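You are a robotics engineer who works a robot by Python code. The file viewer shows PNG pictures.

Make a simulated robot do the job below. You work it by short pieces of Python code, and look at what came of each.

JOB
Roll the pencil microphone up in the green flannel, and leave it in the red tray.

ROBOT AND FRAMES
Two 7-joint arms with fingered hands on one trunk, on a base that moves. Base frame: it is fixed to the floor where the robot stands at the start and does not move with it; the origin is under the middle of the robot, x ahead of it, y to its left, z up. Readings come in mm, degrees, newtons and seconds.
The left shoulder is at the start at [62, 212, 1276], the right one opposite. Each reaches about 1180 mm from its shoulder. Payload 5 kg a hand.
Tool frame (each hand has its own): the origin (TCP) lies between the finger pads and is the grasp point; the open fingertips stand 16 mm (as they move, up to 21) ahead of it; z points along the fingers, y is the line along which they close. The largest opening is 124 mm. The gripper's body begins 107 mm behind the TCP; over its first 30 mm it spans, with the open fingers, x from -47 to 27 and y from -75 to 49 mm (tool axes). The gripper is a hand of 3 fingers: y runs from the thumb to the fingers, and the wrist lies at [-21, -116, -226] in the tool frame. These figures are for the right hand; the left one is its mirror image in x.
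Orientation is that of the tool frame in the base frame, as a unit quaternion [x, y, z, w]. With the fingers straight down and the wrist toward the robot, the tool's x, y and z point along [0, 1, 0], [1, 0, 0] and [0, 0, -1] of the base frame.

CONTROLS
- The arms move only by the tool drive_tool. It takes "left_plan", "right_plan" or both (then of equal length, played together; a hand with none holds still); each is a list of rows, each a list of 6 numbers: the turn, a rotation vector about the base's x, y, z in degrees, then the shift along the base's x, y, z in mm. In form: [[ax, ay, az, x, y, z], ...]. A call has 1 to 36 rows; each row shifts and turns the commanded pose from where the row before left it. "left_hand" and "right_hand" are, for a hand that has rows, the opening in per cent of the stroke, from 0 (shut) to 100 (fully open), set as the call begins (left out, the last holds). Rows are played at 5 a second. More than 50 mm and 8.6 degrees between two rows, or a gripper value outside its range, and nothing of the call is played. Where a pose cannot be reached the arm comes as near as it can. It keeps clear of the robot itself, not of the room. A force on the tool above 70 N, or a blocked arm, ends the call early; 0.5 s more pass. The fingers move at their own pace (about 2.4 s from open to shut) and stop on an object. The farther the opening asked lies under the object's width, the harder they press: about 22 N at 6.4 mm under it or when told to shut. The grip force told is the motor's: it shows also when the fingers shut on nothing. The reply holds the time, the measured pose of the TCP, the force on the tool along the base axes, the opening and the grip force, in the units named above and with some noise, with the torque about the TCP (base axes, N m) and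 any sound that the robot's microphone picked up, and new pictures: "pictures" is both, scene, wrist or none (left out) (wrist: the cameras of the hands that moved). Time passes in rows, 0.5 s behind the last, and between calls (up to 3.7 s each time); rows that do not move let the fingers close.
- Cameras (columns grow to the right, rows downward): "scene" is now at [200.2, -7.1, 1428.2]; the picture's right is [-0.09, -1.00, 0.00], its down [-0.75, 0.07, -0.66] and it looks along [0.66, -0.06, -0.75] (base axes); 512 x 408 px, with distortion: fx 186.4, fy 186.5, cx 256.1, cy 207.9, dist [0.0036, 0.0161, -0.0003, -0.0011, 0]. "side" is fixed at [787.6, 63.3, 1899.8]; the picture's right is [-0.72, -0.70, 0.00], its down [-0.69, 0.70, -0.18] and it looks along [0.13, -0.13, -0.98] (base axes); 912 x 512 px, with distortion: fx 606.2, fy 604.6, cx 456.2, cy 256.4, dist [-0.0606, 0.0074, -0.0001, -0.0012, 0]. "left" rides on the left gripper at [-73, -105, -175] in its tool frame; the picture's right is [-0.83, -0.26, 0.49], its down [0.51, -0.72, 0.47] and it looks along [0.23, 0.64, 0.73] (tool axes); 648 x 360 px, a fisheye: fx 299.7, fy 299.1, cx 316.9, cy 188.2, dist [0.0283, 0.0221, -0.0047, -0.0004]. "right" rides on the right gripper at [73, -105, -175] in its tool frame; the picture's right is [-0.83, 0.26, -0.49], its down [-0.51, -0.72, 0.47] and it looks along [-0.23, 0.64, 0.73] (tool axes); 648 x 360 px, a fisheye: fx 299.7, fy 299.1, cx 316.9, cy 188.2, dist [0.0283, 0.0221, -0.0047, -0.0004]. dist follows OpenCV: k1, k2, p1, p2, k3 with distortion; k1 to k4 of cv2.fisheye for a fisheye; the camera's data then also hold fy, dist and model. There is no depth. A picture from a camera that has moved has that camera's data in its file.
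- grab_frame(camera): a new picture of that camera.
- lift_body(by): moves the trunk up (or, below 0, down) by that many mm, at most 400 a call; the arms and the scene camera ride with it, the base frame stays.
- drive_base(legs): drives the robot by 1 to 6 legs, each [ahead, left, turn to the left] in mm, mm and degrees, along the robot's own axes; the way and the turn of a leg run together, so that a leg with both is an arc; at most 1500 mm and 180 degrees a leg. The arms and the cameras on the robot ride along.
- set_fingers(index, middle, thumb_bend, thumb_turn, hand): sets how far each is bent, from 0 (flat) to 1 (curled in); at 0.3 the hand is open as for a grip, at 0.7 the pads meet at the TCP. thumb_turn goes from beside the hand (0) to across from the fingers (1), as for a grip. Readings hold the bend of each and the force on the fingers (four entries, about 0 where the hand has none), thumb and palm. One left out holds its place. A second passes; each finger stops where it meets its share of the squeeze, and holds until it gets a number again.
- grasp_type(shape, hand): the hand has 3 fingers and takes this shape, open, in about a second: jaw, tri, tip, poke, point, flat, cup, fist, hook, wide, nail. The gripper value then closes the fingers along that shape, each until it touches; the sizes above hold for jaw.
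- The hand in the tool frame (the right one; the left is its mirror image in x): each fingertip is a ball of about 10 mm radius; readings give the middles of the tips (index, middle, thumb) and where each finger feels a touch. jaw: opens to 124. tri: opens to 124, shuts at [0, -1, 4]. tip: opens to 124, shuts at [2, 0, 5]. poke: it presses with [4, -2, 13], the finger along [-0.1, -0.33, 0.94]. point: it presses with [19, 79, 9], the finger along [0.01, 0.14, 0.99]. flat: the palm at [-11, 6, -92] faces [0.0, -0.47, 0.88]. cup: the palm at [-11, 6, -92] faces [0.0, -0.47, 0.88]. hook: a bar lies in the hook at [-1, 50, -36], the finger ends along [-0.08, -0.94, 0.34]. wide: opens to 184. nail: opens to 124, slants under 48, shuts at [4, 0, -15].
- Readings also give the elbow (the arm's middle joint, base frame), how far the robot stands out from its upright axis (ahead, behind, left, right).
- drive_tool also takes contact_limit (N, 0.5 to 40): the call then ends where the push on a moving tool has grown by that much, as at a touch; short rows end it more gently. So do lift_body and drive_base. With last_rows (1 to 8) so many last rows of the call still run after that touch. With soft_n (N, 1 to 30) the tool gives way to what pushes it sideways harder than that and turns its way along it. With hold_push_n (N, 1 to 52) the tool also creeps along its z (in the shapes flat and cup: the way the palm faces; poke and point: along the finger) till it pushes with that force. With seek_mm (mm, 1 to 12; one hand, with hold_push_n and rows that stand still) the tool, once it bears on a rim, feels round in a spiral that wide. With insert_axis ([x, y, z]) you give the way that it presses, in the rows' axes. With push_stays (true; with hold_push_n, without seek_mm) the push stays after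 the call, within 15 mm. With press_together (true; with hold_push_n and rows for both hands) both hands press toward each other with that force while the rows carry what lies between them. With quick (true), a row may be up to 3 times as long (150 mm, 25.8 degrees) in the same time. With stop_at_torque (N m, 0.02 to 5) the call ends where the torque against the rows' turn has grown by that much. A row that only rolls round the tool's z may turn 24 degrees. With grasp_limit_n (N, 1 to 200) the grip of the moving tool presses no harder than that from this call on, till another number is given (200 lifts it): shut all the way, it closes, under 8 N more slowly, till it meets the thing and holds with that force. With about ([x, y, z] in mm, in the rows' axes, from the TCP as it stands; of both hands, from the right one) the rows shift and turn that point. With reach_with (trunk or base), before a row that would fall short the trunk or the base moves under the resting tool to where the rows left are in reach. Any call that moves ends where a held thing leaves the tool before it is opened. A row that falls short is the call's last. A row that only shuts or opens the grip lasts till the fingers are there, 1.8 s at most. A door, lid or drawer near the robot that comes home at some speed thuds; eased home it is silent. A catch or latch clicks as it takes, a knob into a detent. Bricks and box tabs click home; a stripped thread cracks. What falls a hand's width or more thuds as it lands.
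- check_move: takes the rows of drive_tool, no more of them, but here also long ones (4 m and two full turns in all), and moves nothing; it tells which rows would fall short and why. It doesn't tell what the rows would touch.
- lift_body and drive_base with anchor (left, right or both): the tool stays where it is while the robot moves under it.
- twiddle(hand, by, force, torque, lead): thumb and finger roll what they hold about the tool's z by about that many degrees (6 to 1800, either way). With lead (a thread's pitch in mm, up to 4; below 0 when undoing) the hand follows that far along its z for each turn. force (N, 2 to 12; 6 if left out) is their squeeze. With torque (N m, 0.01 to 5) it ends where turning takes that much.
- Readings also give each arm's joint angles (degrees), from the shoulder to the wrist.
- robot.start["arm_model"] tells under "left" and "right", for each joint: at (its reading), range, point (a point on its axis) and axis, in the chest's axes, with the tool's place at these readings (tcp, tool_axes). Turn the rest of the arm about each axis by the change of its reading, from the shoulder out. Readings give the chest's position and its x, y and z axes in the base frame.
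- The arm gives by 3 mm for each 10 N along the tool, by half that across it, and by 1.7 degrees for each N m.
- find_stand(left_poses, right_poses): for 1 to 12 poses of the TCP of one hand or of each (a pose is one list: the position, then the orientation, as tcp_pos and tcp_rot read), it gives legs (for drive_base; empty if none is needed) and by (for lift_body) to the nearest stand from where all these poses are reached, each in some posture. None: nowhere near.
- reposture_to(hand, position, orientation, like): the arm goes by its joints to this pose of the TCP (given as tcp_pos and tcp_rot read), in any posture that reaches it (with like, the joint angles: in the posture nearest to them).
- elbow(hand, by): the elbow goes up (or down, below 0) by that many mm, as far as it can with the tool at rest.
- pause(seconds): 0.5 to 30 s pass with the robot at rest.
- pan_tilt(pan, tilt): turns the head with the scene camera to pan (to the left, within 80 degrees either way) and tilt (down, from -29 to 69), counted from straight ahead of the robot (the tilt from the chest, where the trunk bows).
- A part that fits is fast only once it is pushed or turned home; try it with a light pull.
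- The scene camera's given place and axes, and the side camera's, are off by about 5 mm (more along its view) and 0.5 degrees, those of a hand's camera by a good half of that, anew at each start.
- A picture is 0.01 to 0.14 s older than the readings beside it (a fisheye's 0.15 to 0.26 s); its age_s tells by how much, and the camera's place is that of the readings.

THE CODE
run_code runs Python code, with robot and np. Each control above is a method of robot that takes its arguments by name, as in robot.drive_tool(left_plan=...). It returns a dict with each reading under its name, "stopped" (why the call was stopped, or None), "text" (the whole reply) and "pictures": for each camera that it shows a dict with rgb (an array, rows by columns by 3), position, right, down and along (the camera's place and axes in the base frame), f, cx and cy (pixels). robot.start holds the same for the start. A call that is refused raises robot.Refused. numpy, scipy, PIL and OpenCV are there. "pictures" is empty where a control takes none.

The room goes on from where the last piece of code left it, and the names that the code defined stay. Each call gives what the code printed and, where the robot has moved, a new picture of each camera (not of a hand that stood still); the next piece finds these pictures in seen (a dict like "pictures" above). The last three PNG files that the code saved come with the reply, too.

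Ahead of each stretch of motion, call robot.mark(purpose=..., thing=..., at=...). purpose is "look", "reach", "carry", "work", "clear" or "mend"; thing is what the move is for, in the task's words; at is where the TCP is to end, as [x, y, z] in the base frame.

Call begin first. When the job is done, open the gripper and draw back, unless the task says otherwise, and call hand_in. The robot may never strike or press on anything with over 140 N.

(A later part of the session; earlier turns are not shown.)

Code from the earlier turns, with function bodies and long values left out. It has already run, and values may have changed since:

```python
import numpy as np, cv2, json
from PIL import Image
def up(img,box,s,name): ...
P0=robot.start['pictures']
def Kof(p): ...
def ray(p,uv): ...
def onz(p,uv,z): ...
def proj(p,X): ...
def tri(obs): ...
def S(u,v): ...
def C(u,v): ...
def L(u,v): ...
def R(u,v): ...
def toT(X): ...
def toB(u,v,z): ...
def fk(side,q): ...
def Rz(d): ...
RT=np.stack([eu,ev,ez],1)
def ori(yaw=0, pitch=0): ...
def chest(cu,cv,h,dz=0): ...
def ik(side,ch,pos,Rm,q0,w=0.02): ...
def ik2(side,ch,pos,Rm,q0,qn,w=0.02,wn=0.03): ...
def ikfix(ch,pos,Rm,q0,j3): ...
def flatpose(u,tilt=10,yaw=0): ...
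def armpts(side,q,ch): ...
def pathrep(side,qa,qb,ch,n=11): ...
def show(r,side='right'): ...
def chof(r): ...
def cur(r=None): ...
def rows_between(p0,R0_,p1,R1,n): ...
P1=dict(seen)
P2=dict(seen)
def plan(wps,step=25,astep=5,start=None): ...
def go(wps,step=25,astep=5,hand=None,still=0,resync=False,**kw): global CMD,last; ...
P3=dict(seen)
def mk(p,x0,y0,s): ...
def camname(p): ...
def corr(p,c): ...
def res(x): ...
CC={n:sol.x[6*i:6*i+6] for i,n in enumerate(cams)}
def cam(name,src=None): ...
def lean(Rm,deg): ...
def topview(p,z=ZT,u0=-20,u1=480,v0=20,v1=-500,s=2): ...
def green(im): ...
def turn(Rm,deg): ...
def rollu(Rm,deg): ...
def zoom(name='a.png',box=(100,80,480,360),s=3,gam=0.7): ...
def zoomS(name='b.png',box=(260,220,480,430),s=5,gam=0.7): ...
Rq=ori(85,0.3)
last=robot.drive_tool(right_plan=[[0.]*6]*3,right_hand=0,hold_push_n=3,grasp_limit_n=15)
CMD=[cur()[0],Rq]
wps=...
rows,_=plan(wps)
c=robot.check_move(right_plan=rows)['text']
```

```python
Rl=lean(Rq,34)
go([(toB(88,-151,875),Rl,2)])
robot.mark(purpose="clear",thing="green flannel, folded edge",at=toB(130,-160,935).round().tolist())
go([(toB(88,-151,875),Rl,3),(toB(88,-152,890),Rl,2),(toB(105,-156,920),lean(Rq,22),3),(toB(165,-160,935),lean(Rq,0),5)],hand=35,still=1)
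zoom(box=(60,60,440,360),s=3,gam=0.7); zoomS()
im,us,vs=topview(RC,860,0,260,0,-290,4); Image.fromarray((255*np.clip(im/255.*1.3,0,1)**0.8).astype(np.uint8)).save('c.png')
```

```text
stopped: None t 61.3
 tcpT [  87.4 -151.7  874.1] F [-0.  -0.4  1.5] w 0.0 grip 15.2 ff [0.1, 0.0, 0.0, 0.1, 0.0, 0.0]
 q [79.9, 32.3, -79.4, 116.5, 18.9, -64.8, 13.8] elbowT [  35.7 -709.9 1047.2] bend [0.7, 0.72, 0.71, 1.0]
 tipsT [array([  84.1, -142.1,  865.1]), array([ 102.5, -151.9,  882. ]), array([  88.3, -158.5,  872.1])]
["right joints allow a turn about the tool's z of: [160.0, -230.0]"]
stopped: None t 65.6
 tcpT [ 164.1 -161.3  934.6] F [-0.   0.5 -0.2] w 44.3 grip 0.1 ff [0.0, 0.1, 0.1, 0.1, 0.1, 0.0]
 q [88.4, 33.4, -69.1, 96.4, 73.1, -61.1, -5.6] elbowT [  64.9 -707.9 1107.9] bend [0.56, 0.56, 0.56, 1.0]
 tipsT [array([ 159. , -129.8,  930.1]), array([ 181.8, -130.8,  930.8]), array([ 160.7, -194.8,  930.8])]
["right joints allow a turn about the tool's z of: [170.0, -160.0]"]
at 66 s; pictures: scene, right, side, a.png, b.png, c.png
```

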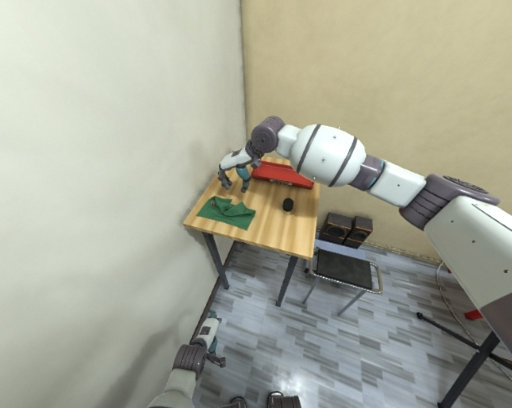

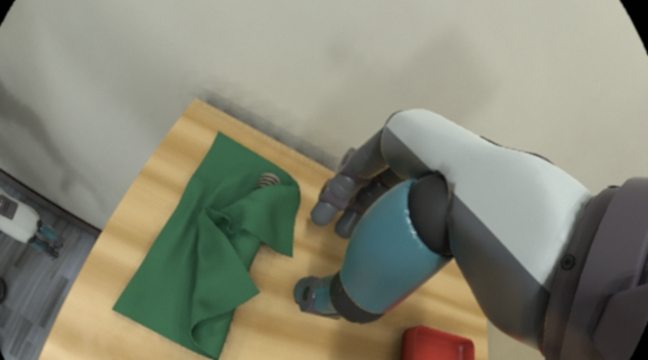

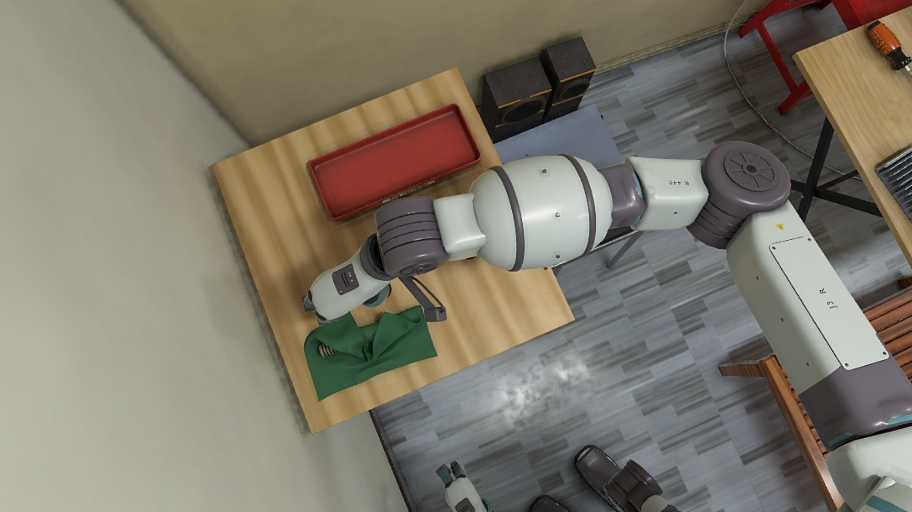

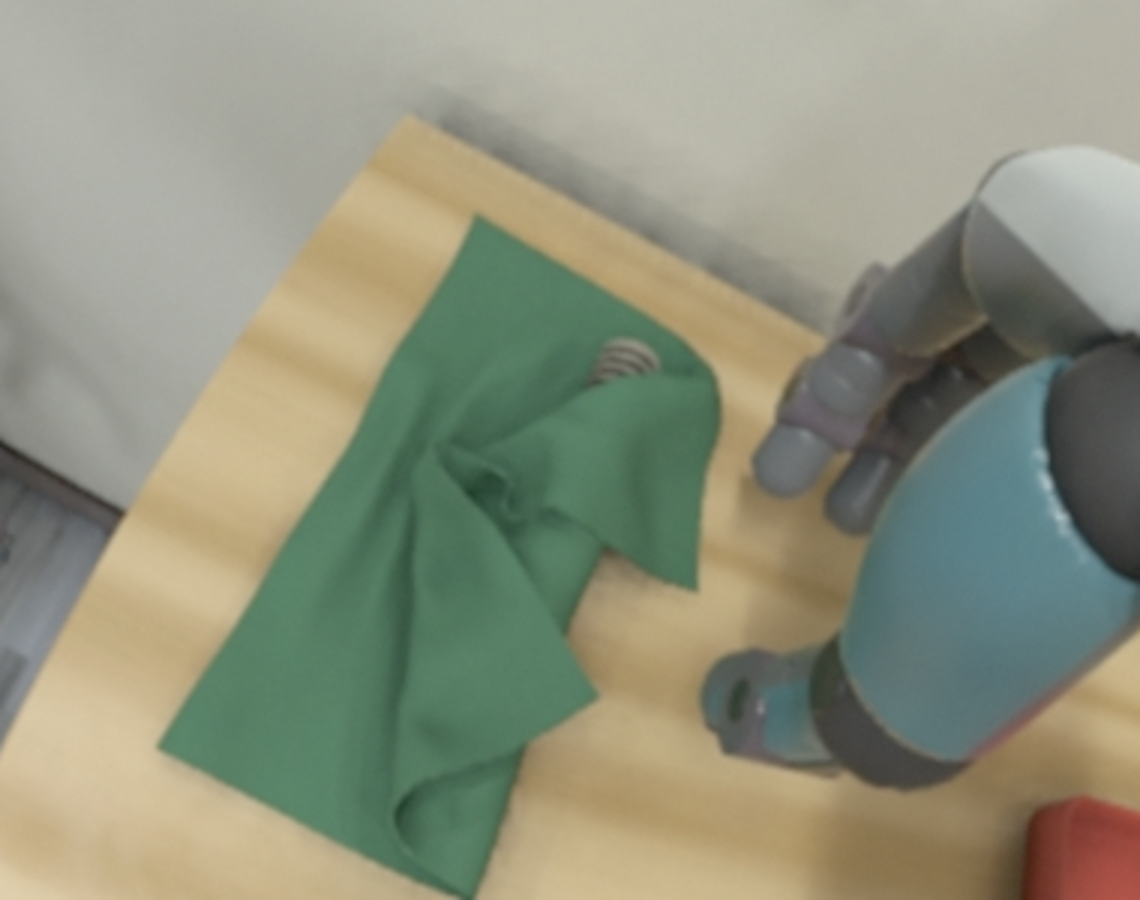

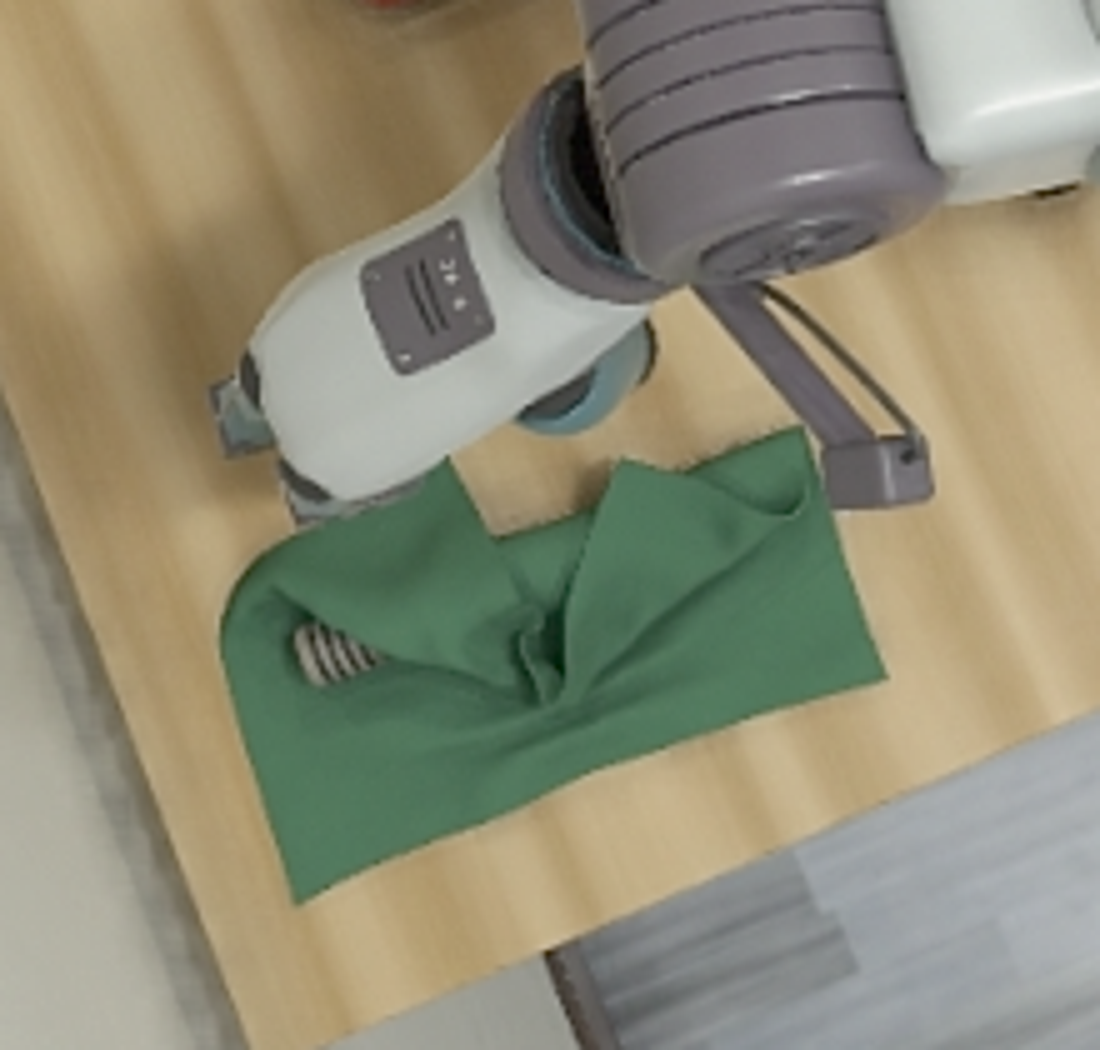

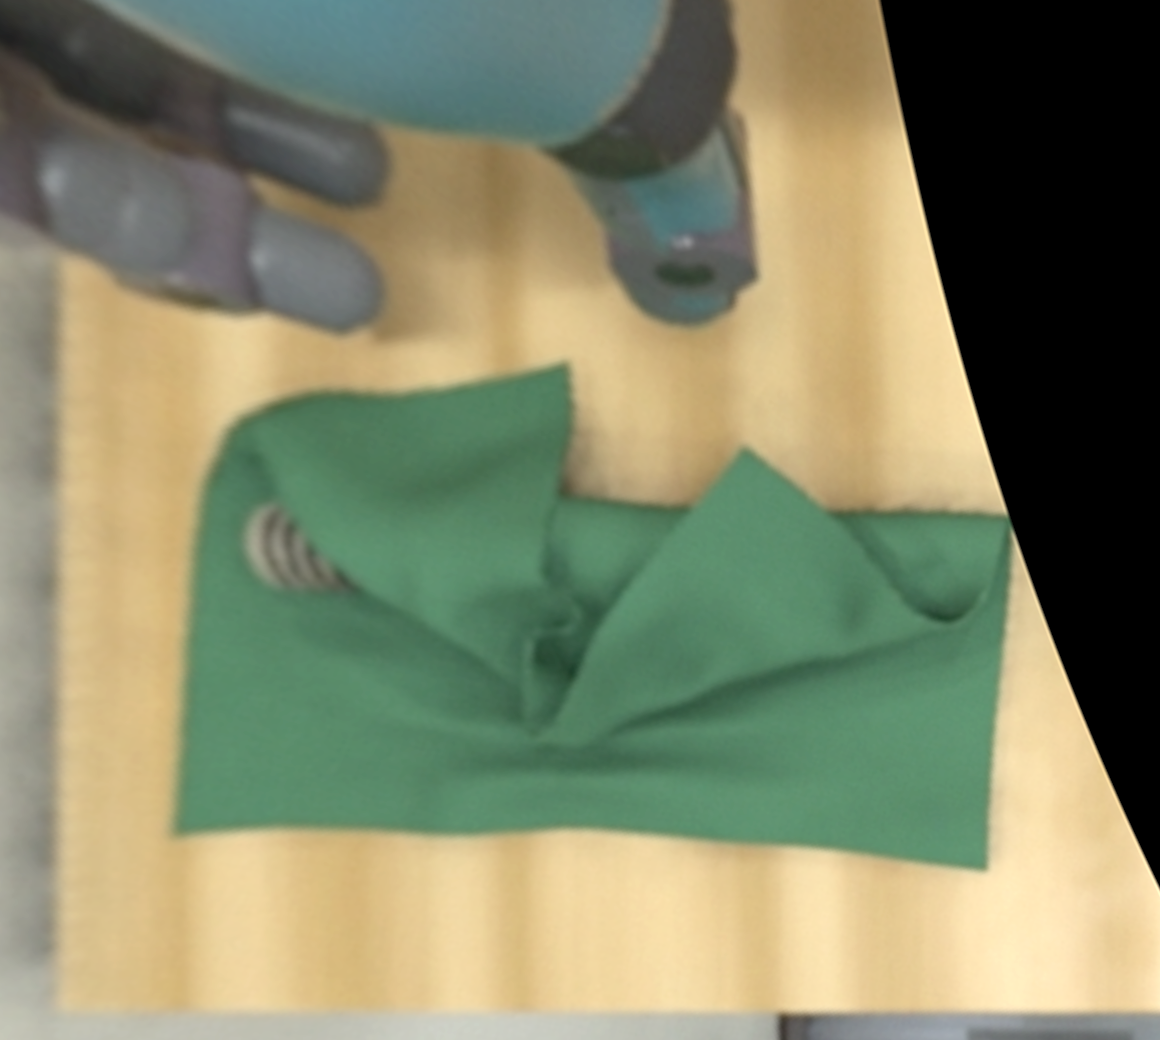

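```python
Za=mk(RC,60,60,3);Zb=mk(SC,260,220,5)
for n,o in dict(Lcorner=[Za(696,591),Zb(450,456)],Rcorner=[Za(599,695),Zb(622,458)],apex=[Za(440,447),Zb(540,703)],Ledge_kink=[Za(545,508),Zb(520,575)],Rloop=[Za(397,822),Zb(793,515)],Rside=[Za(472,898),Zb(803,426)],nl=[Za(476,214),Zb(299,903)],nr=[Za(159,746),Zb(888,678)],michead=[Za(628,352),Zb(308,660)]).items():
    X,e=tri(o);print(n,toT(X),e)
zoom(box=(180,160,330,330),s=7,gam=0.7)
g=robot.grab_frame(camera='scene')['pictures']['scene']; up(g['rgb'],(185,180,275,240),12,'b.png')
```

```text
Lcorner [ 172.8 -136.   848.5] [0.5, 0.5]
Rcorner [ 142.8 -192.5  881.8] [0.5, 0.5]
apex [  79.  -134.5  862.8] [1.1, 1.1]
Ledge_kink [ 116.7 -145.9  877.9] [4.4, 4.4]
Rloop [ 108.7 -236.4  827. ] [0.8, 0.8]
Rside [ 132.2 -251.9  853.3] [0.4, 0.4]
nl [ 50.7 -31.5 846.8] [0.9, 0.9]
nr [  41.3 -245.1  848.8] [0.1, 0.1]
michead [123.8 -66.4 858.1] [1.6, 1.6]
at 66 s; pictures: a.png, b.png
```

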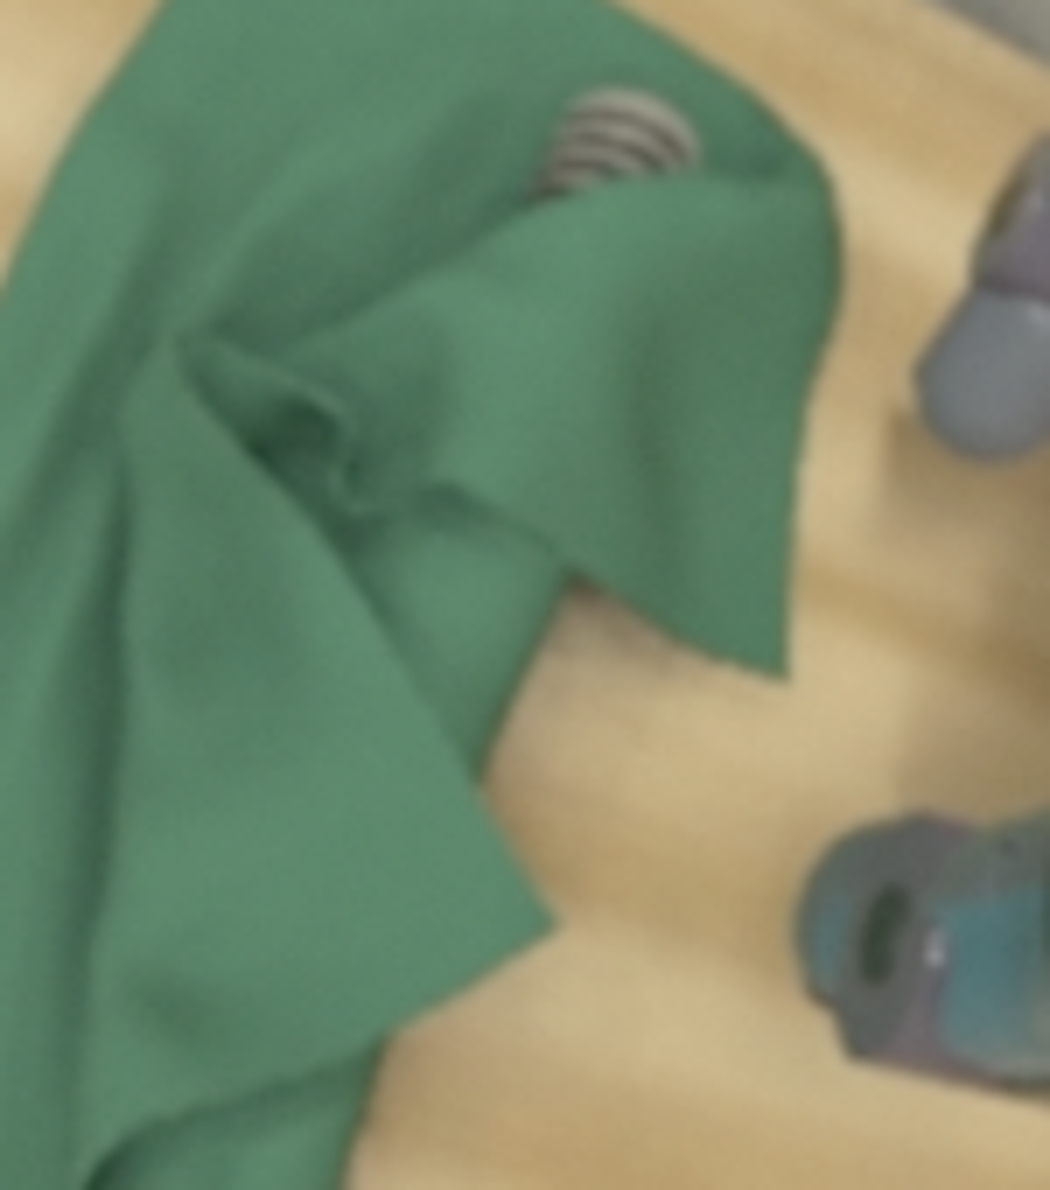

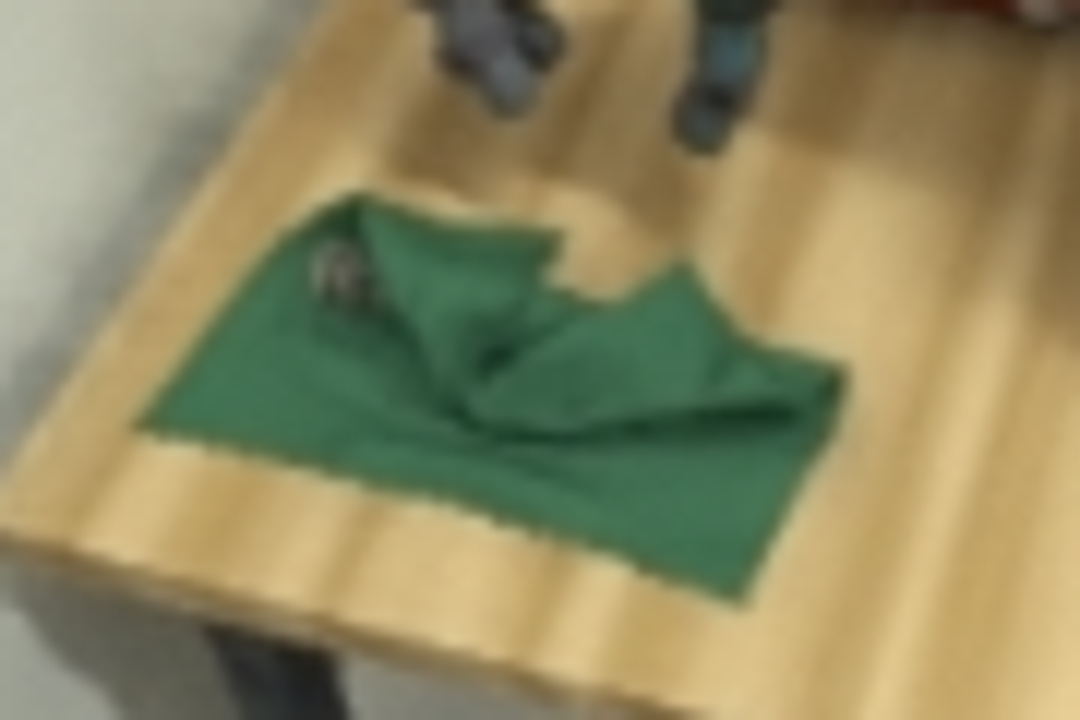

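```python
Rr=ori(85,28)
th=np.array([-0.3,-23,3.8])
def byth(u,v,z,Rm=None): 
    Rm=Rr if Rm is None else Rm
    return toB(u,v,z)-Rm@th
wps=[(byth(163,-200,895),Rr,6),(byth(160,-200,870),Rr,3),(byth(148,-200,871),Rr,2),(byth(140,-201,881),Rr,2)]
rows,_=plan(wps); c=robot.check_move(right_plan=rows)['text']; print(c)
robot.mark(purpose="reach",thing="green flannel, right corner of the flap",at=byth(128,-203,887).round().tolist())
if c.startswith('every'):
    go(wps,hand=20,still=1)
    zoom(box=(160,120,420,360),s=4,gam=0.7); zoomS()
```

```text
every row is in reach
right fingertips at the last pose, as now bent (base frame): [[953.0, 117.0, 904.0], [974.0, 107.0, 906.0], [934.0, 63.0, 875.0]]
stopped: None t 68.5
 tcpT [ 141.2 -185.   895.8] F [0.6 0.4 0. ] w 22.3 grip 0.1 ff [0.0, 0.1, 0.0, 0.0, 0.0, 0.0]
 q [70.5, 43.5, -62.3, 104.4, 78.9, -29.4, -21.2] elbowT [  -3.9 -812.  1034.9] bend [0.61, 0.62, 0.63, 1.0]
 tipsT [array([ 135.1, -162.5,  901.4]), array([ 157.8, -164.6,  901.6]), array([ 139.5, -203.4,  881. ])]
["right joints allow a turn about the tool's z of: [130.0, -170.0]"]
at 69 s; pictures: scene, right, side, a.png, b.png
```

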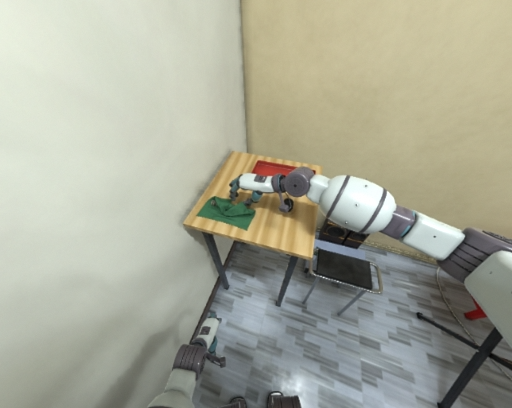

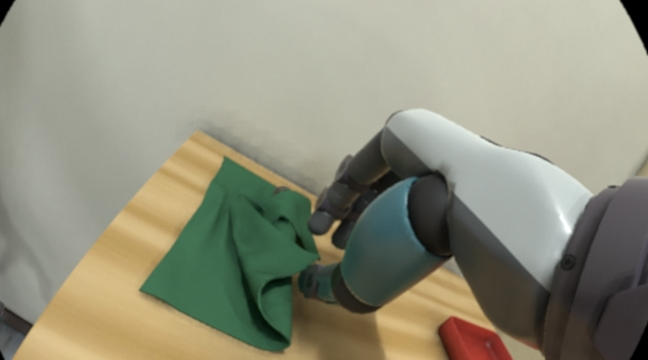

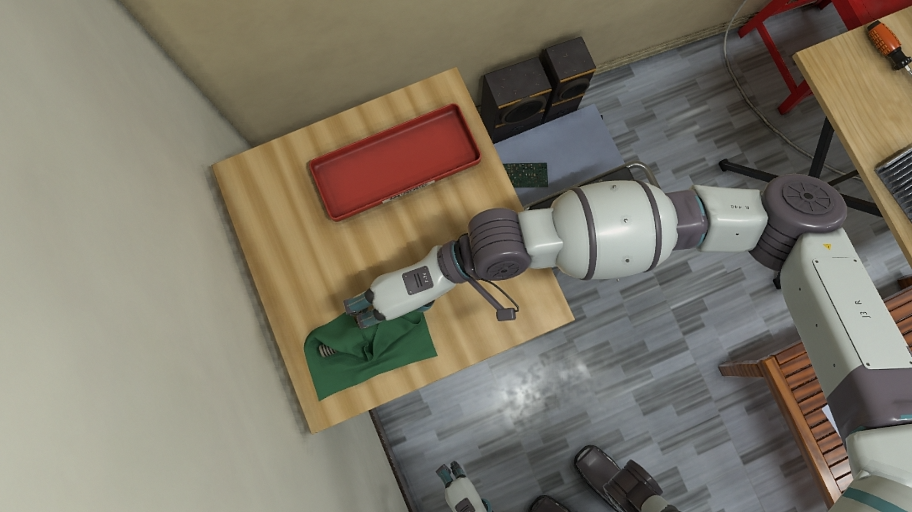

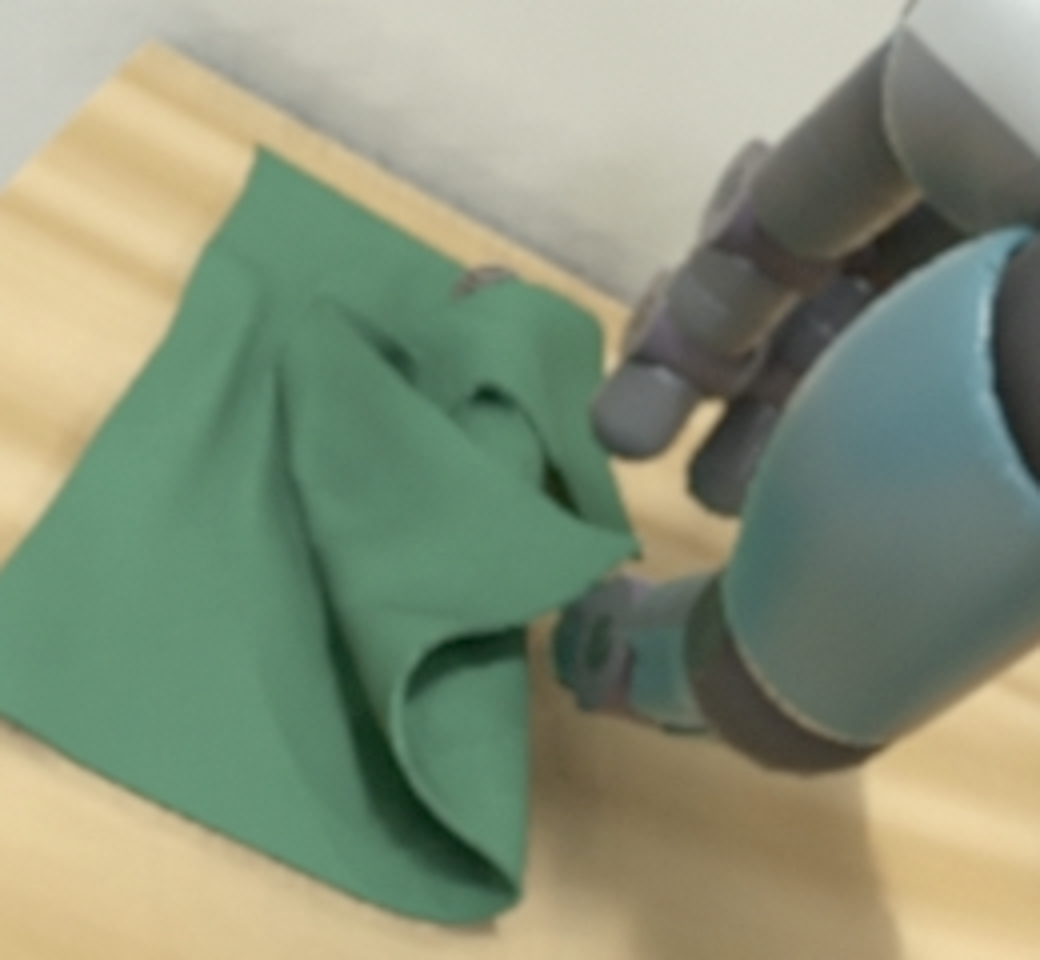

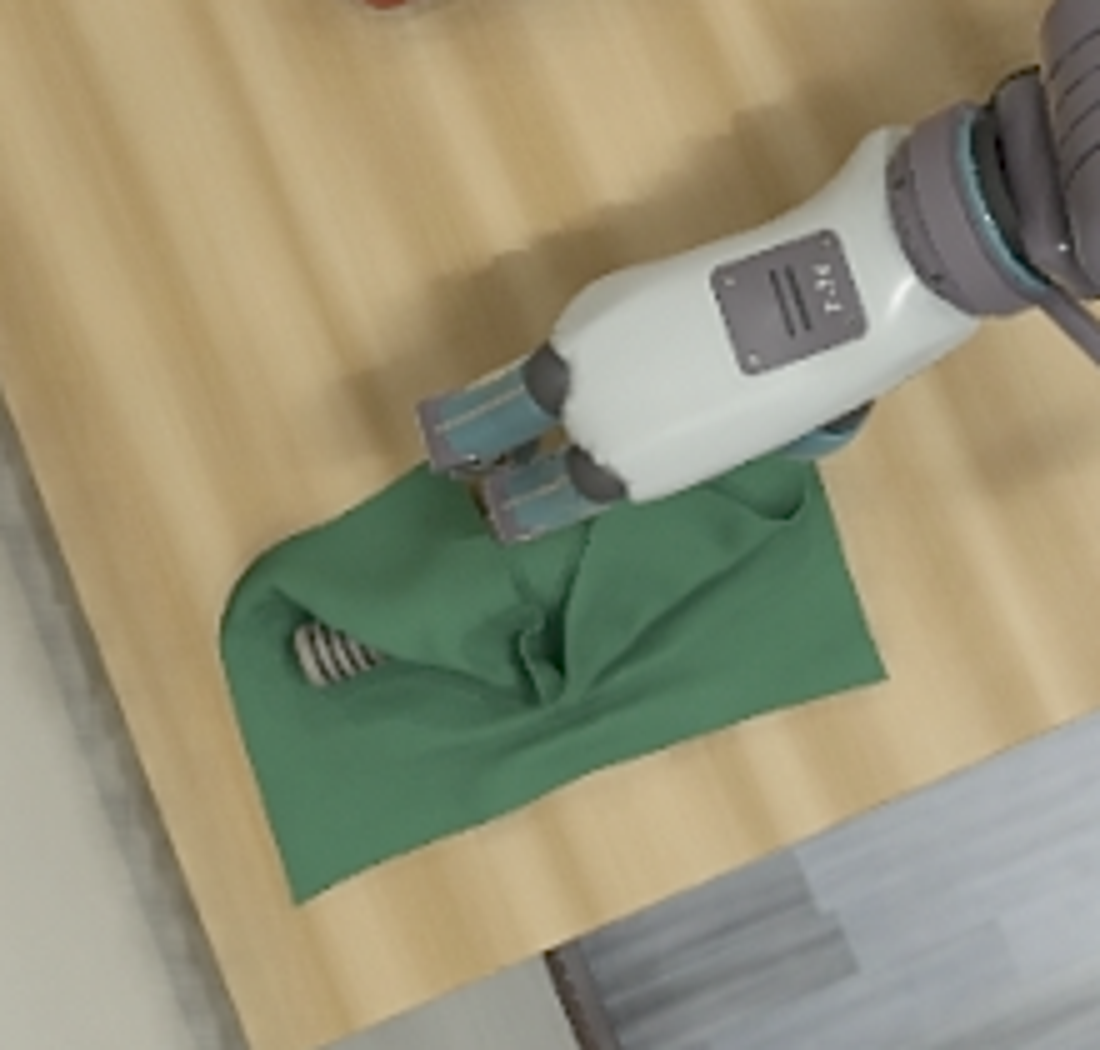

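```python
go([(byth(134,-199,885),Rr,1),(byth(125,-198,887.5),Rr,2)],still=1)
zoom('c.png',box=(160,120,420,360),s=4,gam=0.7)
```

```text
stopped: None t 69.5
 tcpT [ 125.3 -181.5  900.9] F [0.3 0.2 0.2] w 22.2 grip 0.1 ff [0.0, 0.1, 0.1, 0.1, 0.3, 0.0]
 q [70.1, 43.6, -62.1, 106.6, 75.2, -29.8, -17.2] elbowT [  -4.2 -812.4 1033.8] bend [0.61, 0.62, 0.63, 1.0]
 tipsT [array([ 119.2, -159.1,  906.5]), array([ 141.9, -161.2,  906.7]), array([ 123.5, -199.9,  886. ])]
["right joints allow a turn about the tool's z of: [130.0, -180.0]"]
at 69 s; pictures: scene, right, side, c.png
```

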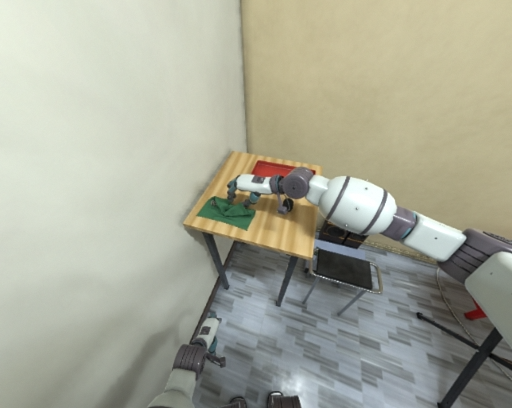

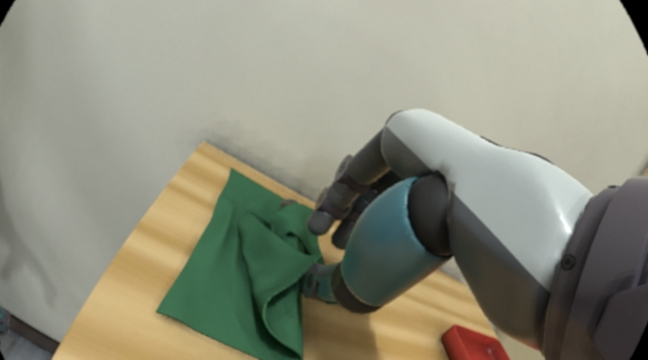

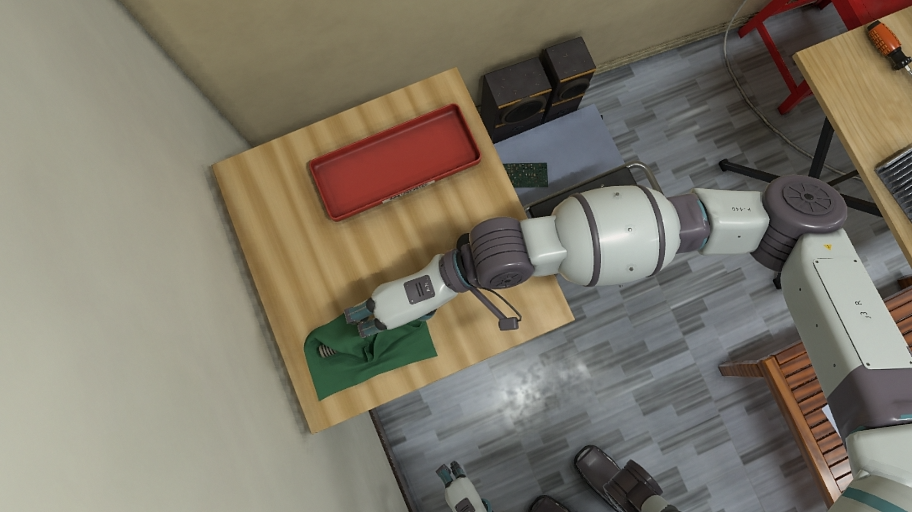

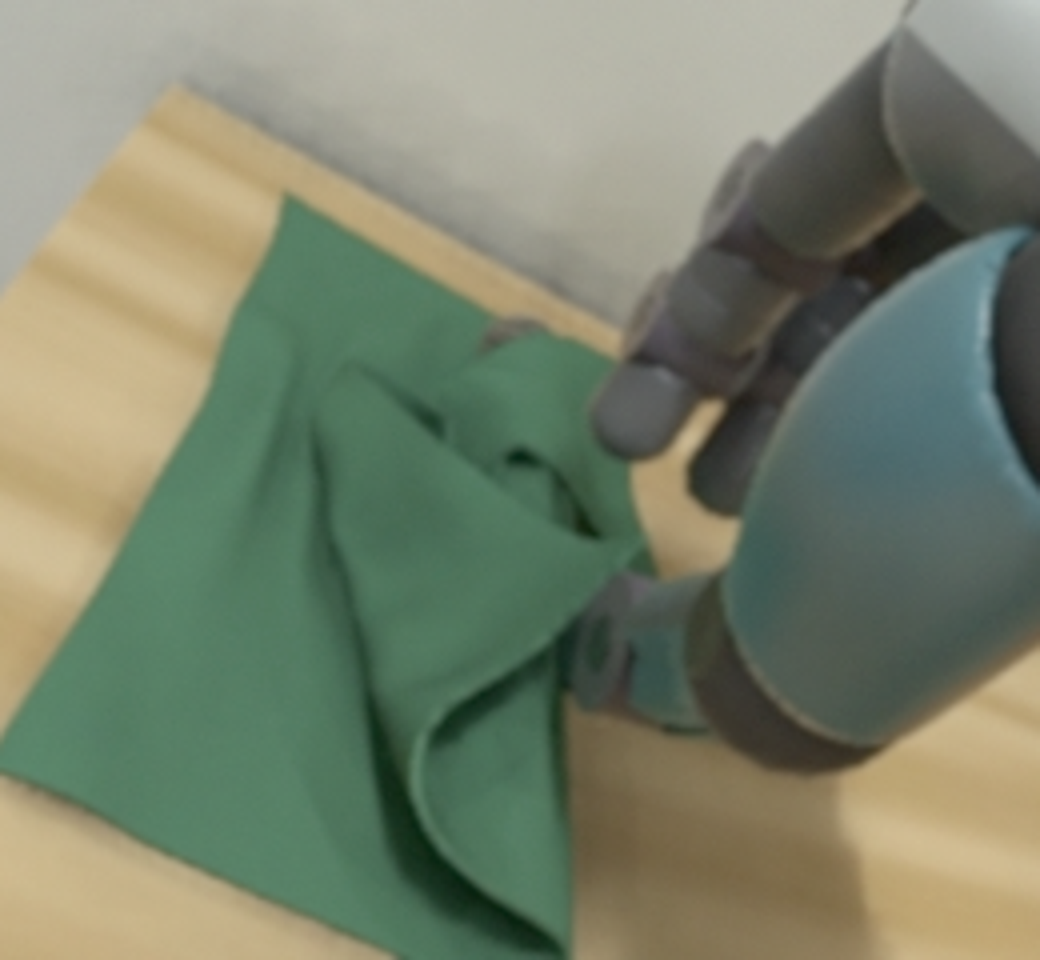

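```python
robot.mark(purpose="work",thing="turn the green flannel's right corner over the microphone",at=toB(58,-226,872).round().tolist())
go([(CMD[0]+np.array([0,0,0.]),Rr,1)],hand=0,still=4)
print(last['right_fingertips'])
go([(toB(108,-190,906),Rr,2),(toB(88,-203,903),lean(Rr,8),2)],still=1)
zoom(box=(140,100,420,360),s=4,gam=0.7); zoomS()
```

```text
stopped: None t 71.6
 tcpT [ 125.3 -181.5  900.8] F [-0.7 -0.1 -0.1] w 0.0 grip 15.4 ff [0.0, 0.0, 0.0, 0.0, 0.0, 0.1]
 q [70.1, 43.6, -62.1, 106.6, 75.4, -29.8, -17.3] elbowT [  -4.  -809.4 1035. ] bend [0.7, 0.71, 0.7, 1.0]
 tipsT [array([ 117.1, -172.6,  899.4]), array([ 141.7, -177. ,  898.6]), array([ 125.6, -185.9,  893.2])]
["right joints allow a turn about the tool's z of: [130.0, -180.0]"]
[[8.9, 6.6, 5.1], [-16.0, 4.2, 4.7], [-0.7, -7.4, 4.7]]
stopped: None t 73.2
 tcpT [  88.  -203.7  902.8] F [-0.6  0.3  0.1] w 0.0 grip 14.4 ff [0.1, 0.0, 0.0, 0.0, 0.0, 0.1]
 q [64.8, 46.9, -60.2, 115.8, 58.6, -29.4, -9.1] elbowT [ -29.2 -841.5 1026. ] bend [0.7, 0.71, 0.7, 1.0]
 tipsT [array([  81.2, -193.4,  900.5]), array([ 103.3, -199.6,  903.2]), array([  89.4, -207. ,  897.3])]
["right joints allow a turn about the tool's z of: [150.0, -250.0]"]
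at 74 s; pictures: scene, right, side, a.png, b.png
```

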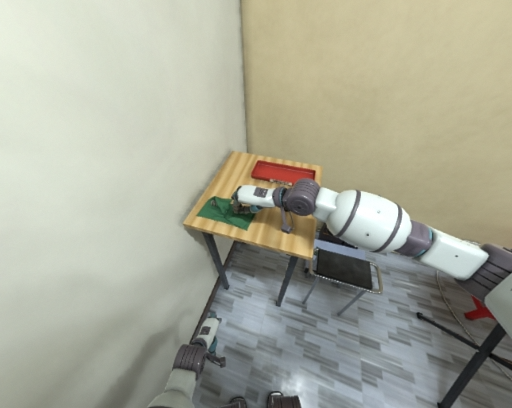

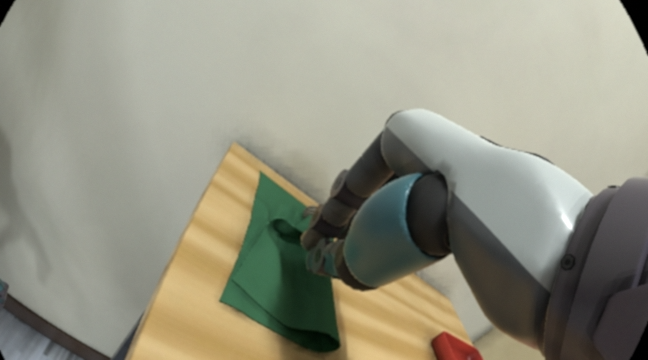

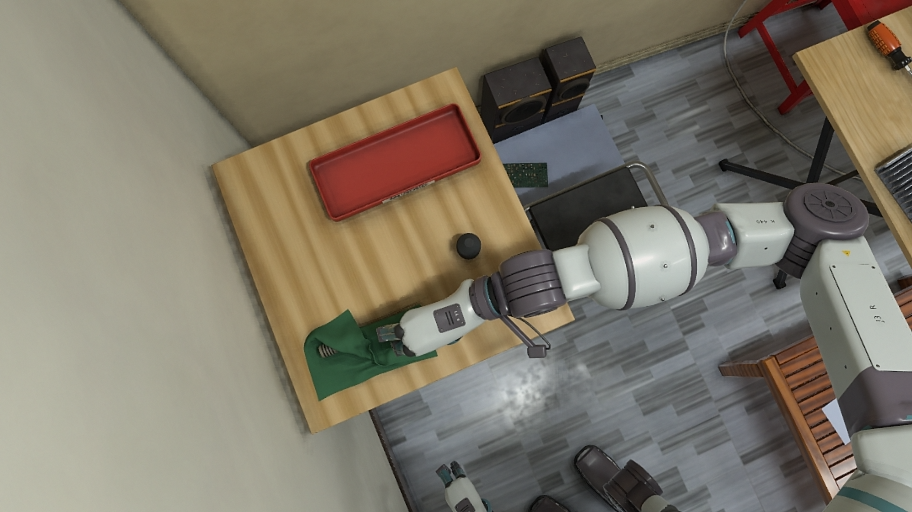

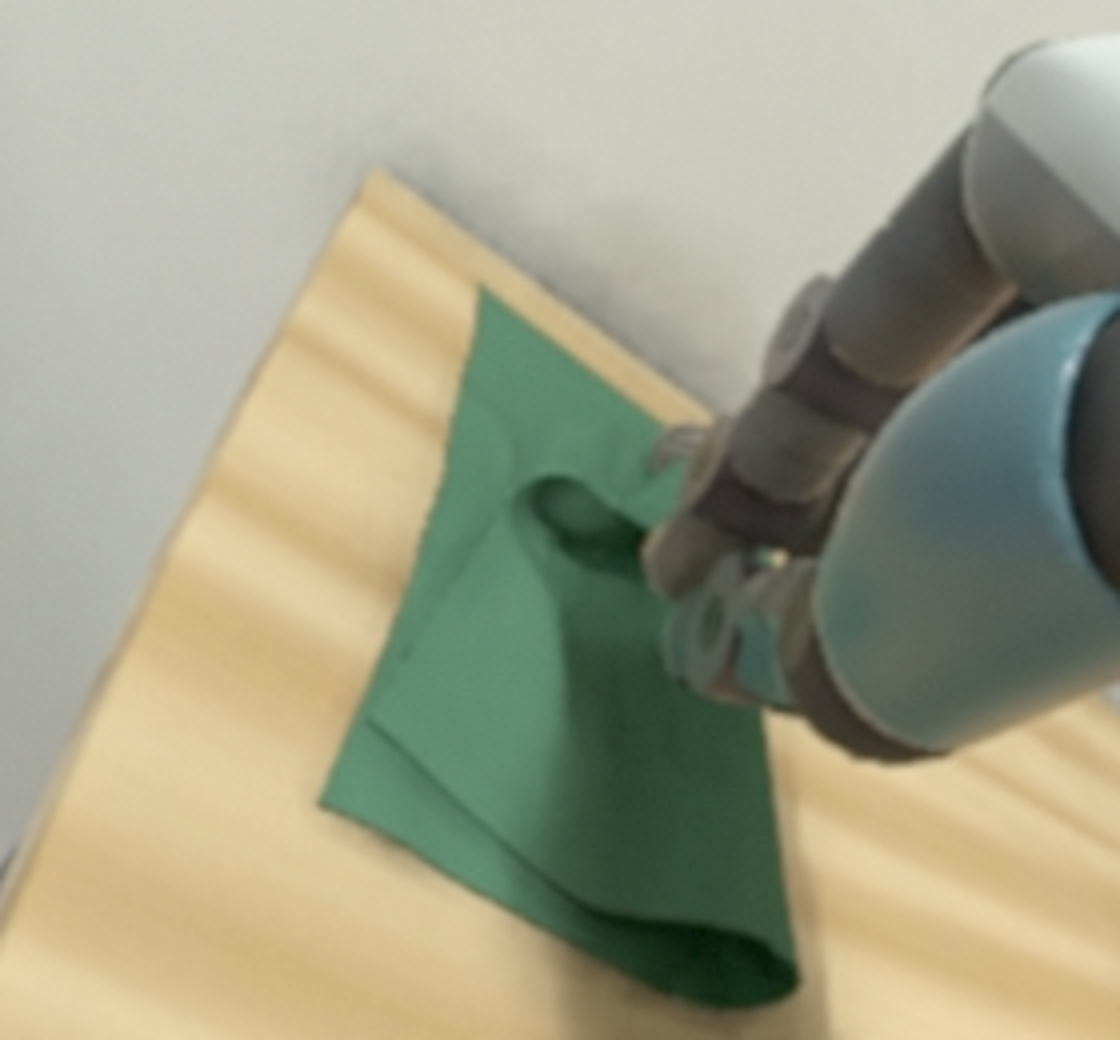

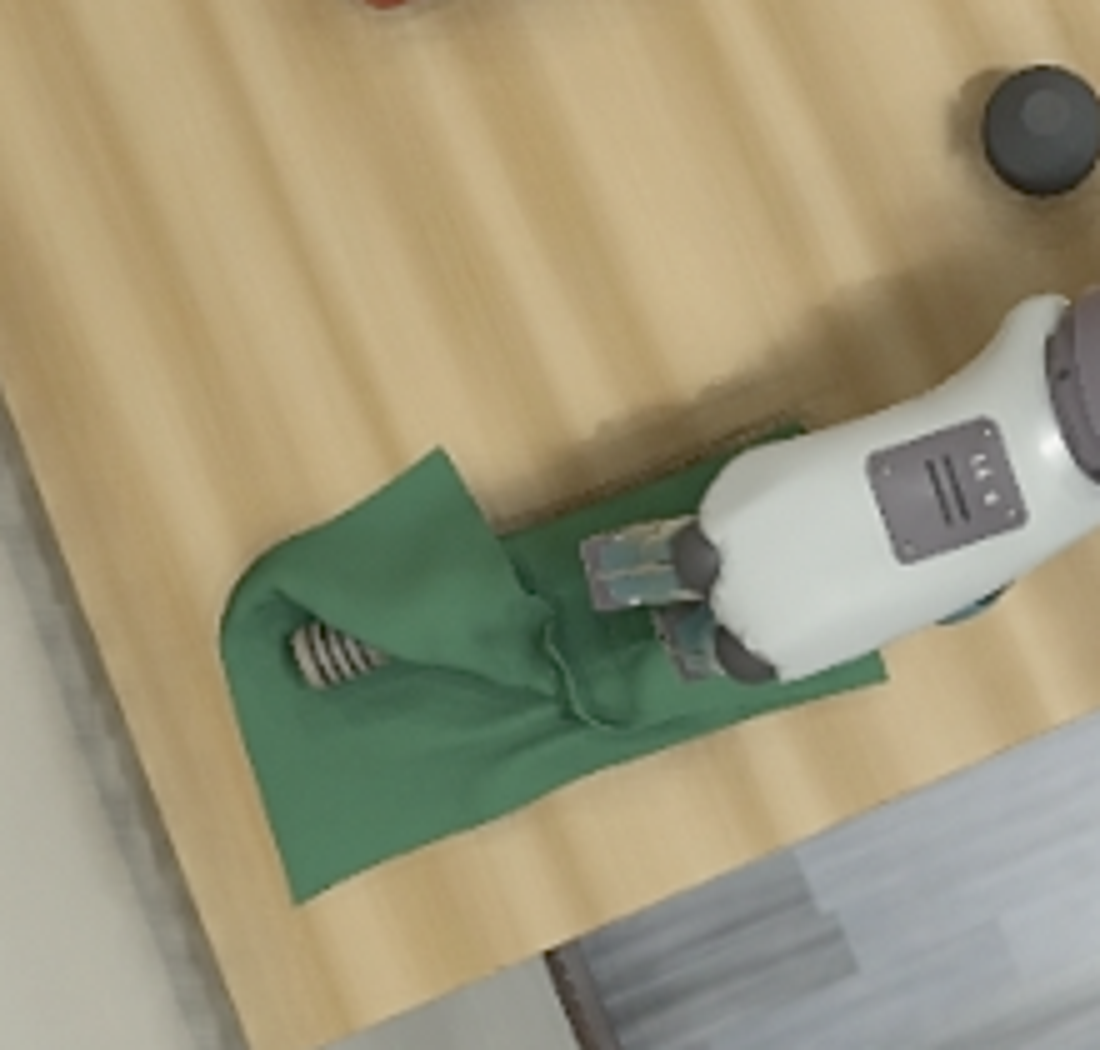

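```python
def bearing(p,uv):
    o,d=ray(p,uv); oT=toT(o); dT=d@RT; return oT[:2],dT[:2]/np.linalg.norm(dT[:2])
B=[bearing(corr(P0['side'],CC['side']),(190+100/3,50+188/3)),bearing(corr(P0['side'],CC['side']),(190+175/3,50+272/3)),
   bearing(corr(P0['scene'],CC['scene']),(160+440/6,110+30/6)),bearing(corr(P0['scene'],CC['scene']),(160+448/6,110+120/6)),
   bearing(corr(P0['right'],CC['right']),(40+985/4,25/4)),bearing(corr(P0['right'],CC['right']),(40+905/4,185/4)),
   bearing(corr(P1['right'],CC['right']),(1090/4,50+15/4)),bearing(corr(P1['right'],CC['right']),(1000/4,50+190/4)),
   bearing(corr(P0['left'],CC['left']),(320+75/4,5/4)),bearing(corr(P0['left'],CC['left']),(320+128/4,85/4)),
   bearing(corr(P3['right'],CC['right']),(440,330)),bearing(corr(P2['right'],CC['right']),(600,75))]
A=np.array([[-d[1],d[0]] for o,d in B]); b=np.array([a@o for a,(o,d) in zip(A,B)])
x=np.linalg.lstsq(A,b,rcond=None)[0]; print('room corner',x,(A@x-b))
Zb=mk(SC,260,220,5)
for n,uv in dict(corner=(441,447),side1=(390,483),side2=(340,518),side3=(285,540),side4=(245,572),inner=(497,540)).items(): print(n,toT(onz(*Zb(*uv),850)))
```

```text
room corner [805.9  17.9] [  5.3   4.6   3.1   2.7   0.1   4.8   0.4   1.5  -7.4  -0.5  -2.  -12.8]
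corner [ 176.3 -134.3  850. ]
side1 [ 171.7 -113.4  850. ]
side2 [167.4 -93.  850. ]
side3 [167.9 -72.6 850. ]
side4 [163.1 -55.9 850. ]
inner [ 138.6 -140.   850. ]
at 74 s; pictures: none, as the robot has not moved
```

```python
Rq2=ori(94,0.3)
robot.mark(purpose="reach",thing="green flannel, left corner of the flap",at=toB(164,-97,866).round().tolist())
wps=[(toB(105,-185,922),ori(86,22),3),(toB(150,-120,918),ori(91,7),4),(toB(165,-97,890),Rq2,3),(toB(165,-97,874),Rq2,2)]
rows,_=plan(wps); c=robot.check_move(right_plan=rows)['text']; print(c)
if c.startswith('every'):
    go(wps,hand=34,still=1)
    zoom(box=(160,100,420,360),s=4,gam=0.7)
    im,us,vs=topview(RC,853,0,260,0,-290,4); im=(255*np.clip(im/255.*1.3,0,1)**0.8).astype(np.uint8).copy()
    p,Rm=cur()
    for t in last['right_fingertips']:
        T=toT(p+Rm@np.array(t)); cv2.circle(im,(int(-T[1]*4),int((260-T[0])*4)),8,(255,0,0),2)
    Image.fromarray(im).save('c.png')
```

```text
every row is in reach
right fingertips at the last pose, as now bent (base frame): [[995.0, 166.0, 868.0], [1017.0, 156.0, 869.0], [1000.0, 151.0, 870.0]]
stopped: None t 76.8
 tcpT [164.7 -97.1 872.4] F [0.6 0.4 0.3] w 40.7 grip 0.0 ff [0.0, 0.1, 0.0, 0.0, 0.1, 0.1]
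 q [86.8, 24.7, -71.2, 84.3, 77.0, -58.2, -20.1] elbowT [  62.4 -637.9 1082.2] bend [0.56, 0.56, 0.57, 1.0]
 tipsT [array([153.5, -66.9, 867.6]), array([178. , -65.2, 868.1]), array([ 167. , -129.1,  868.4])]
["right joints allow a turn about the tool's z of: [180.0, -150.0]"]
at 77 s; pictures: scene, right, side, a.png, c.png
```

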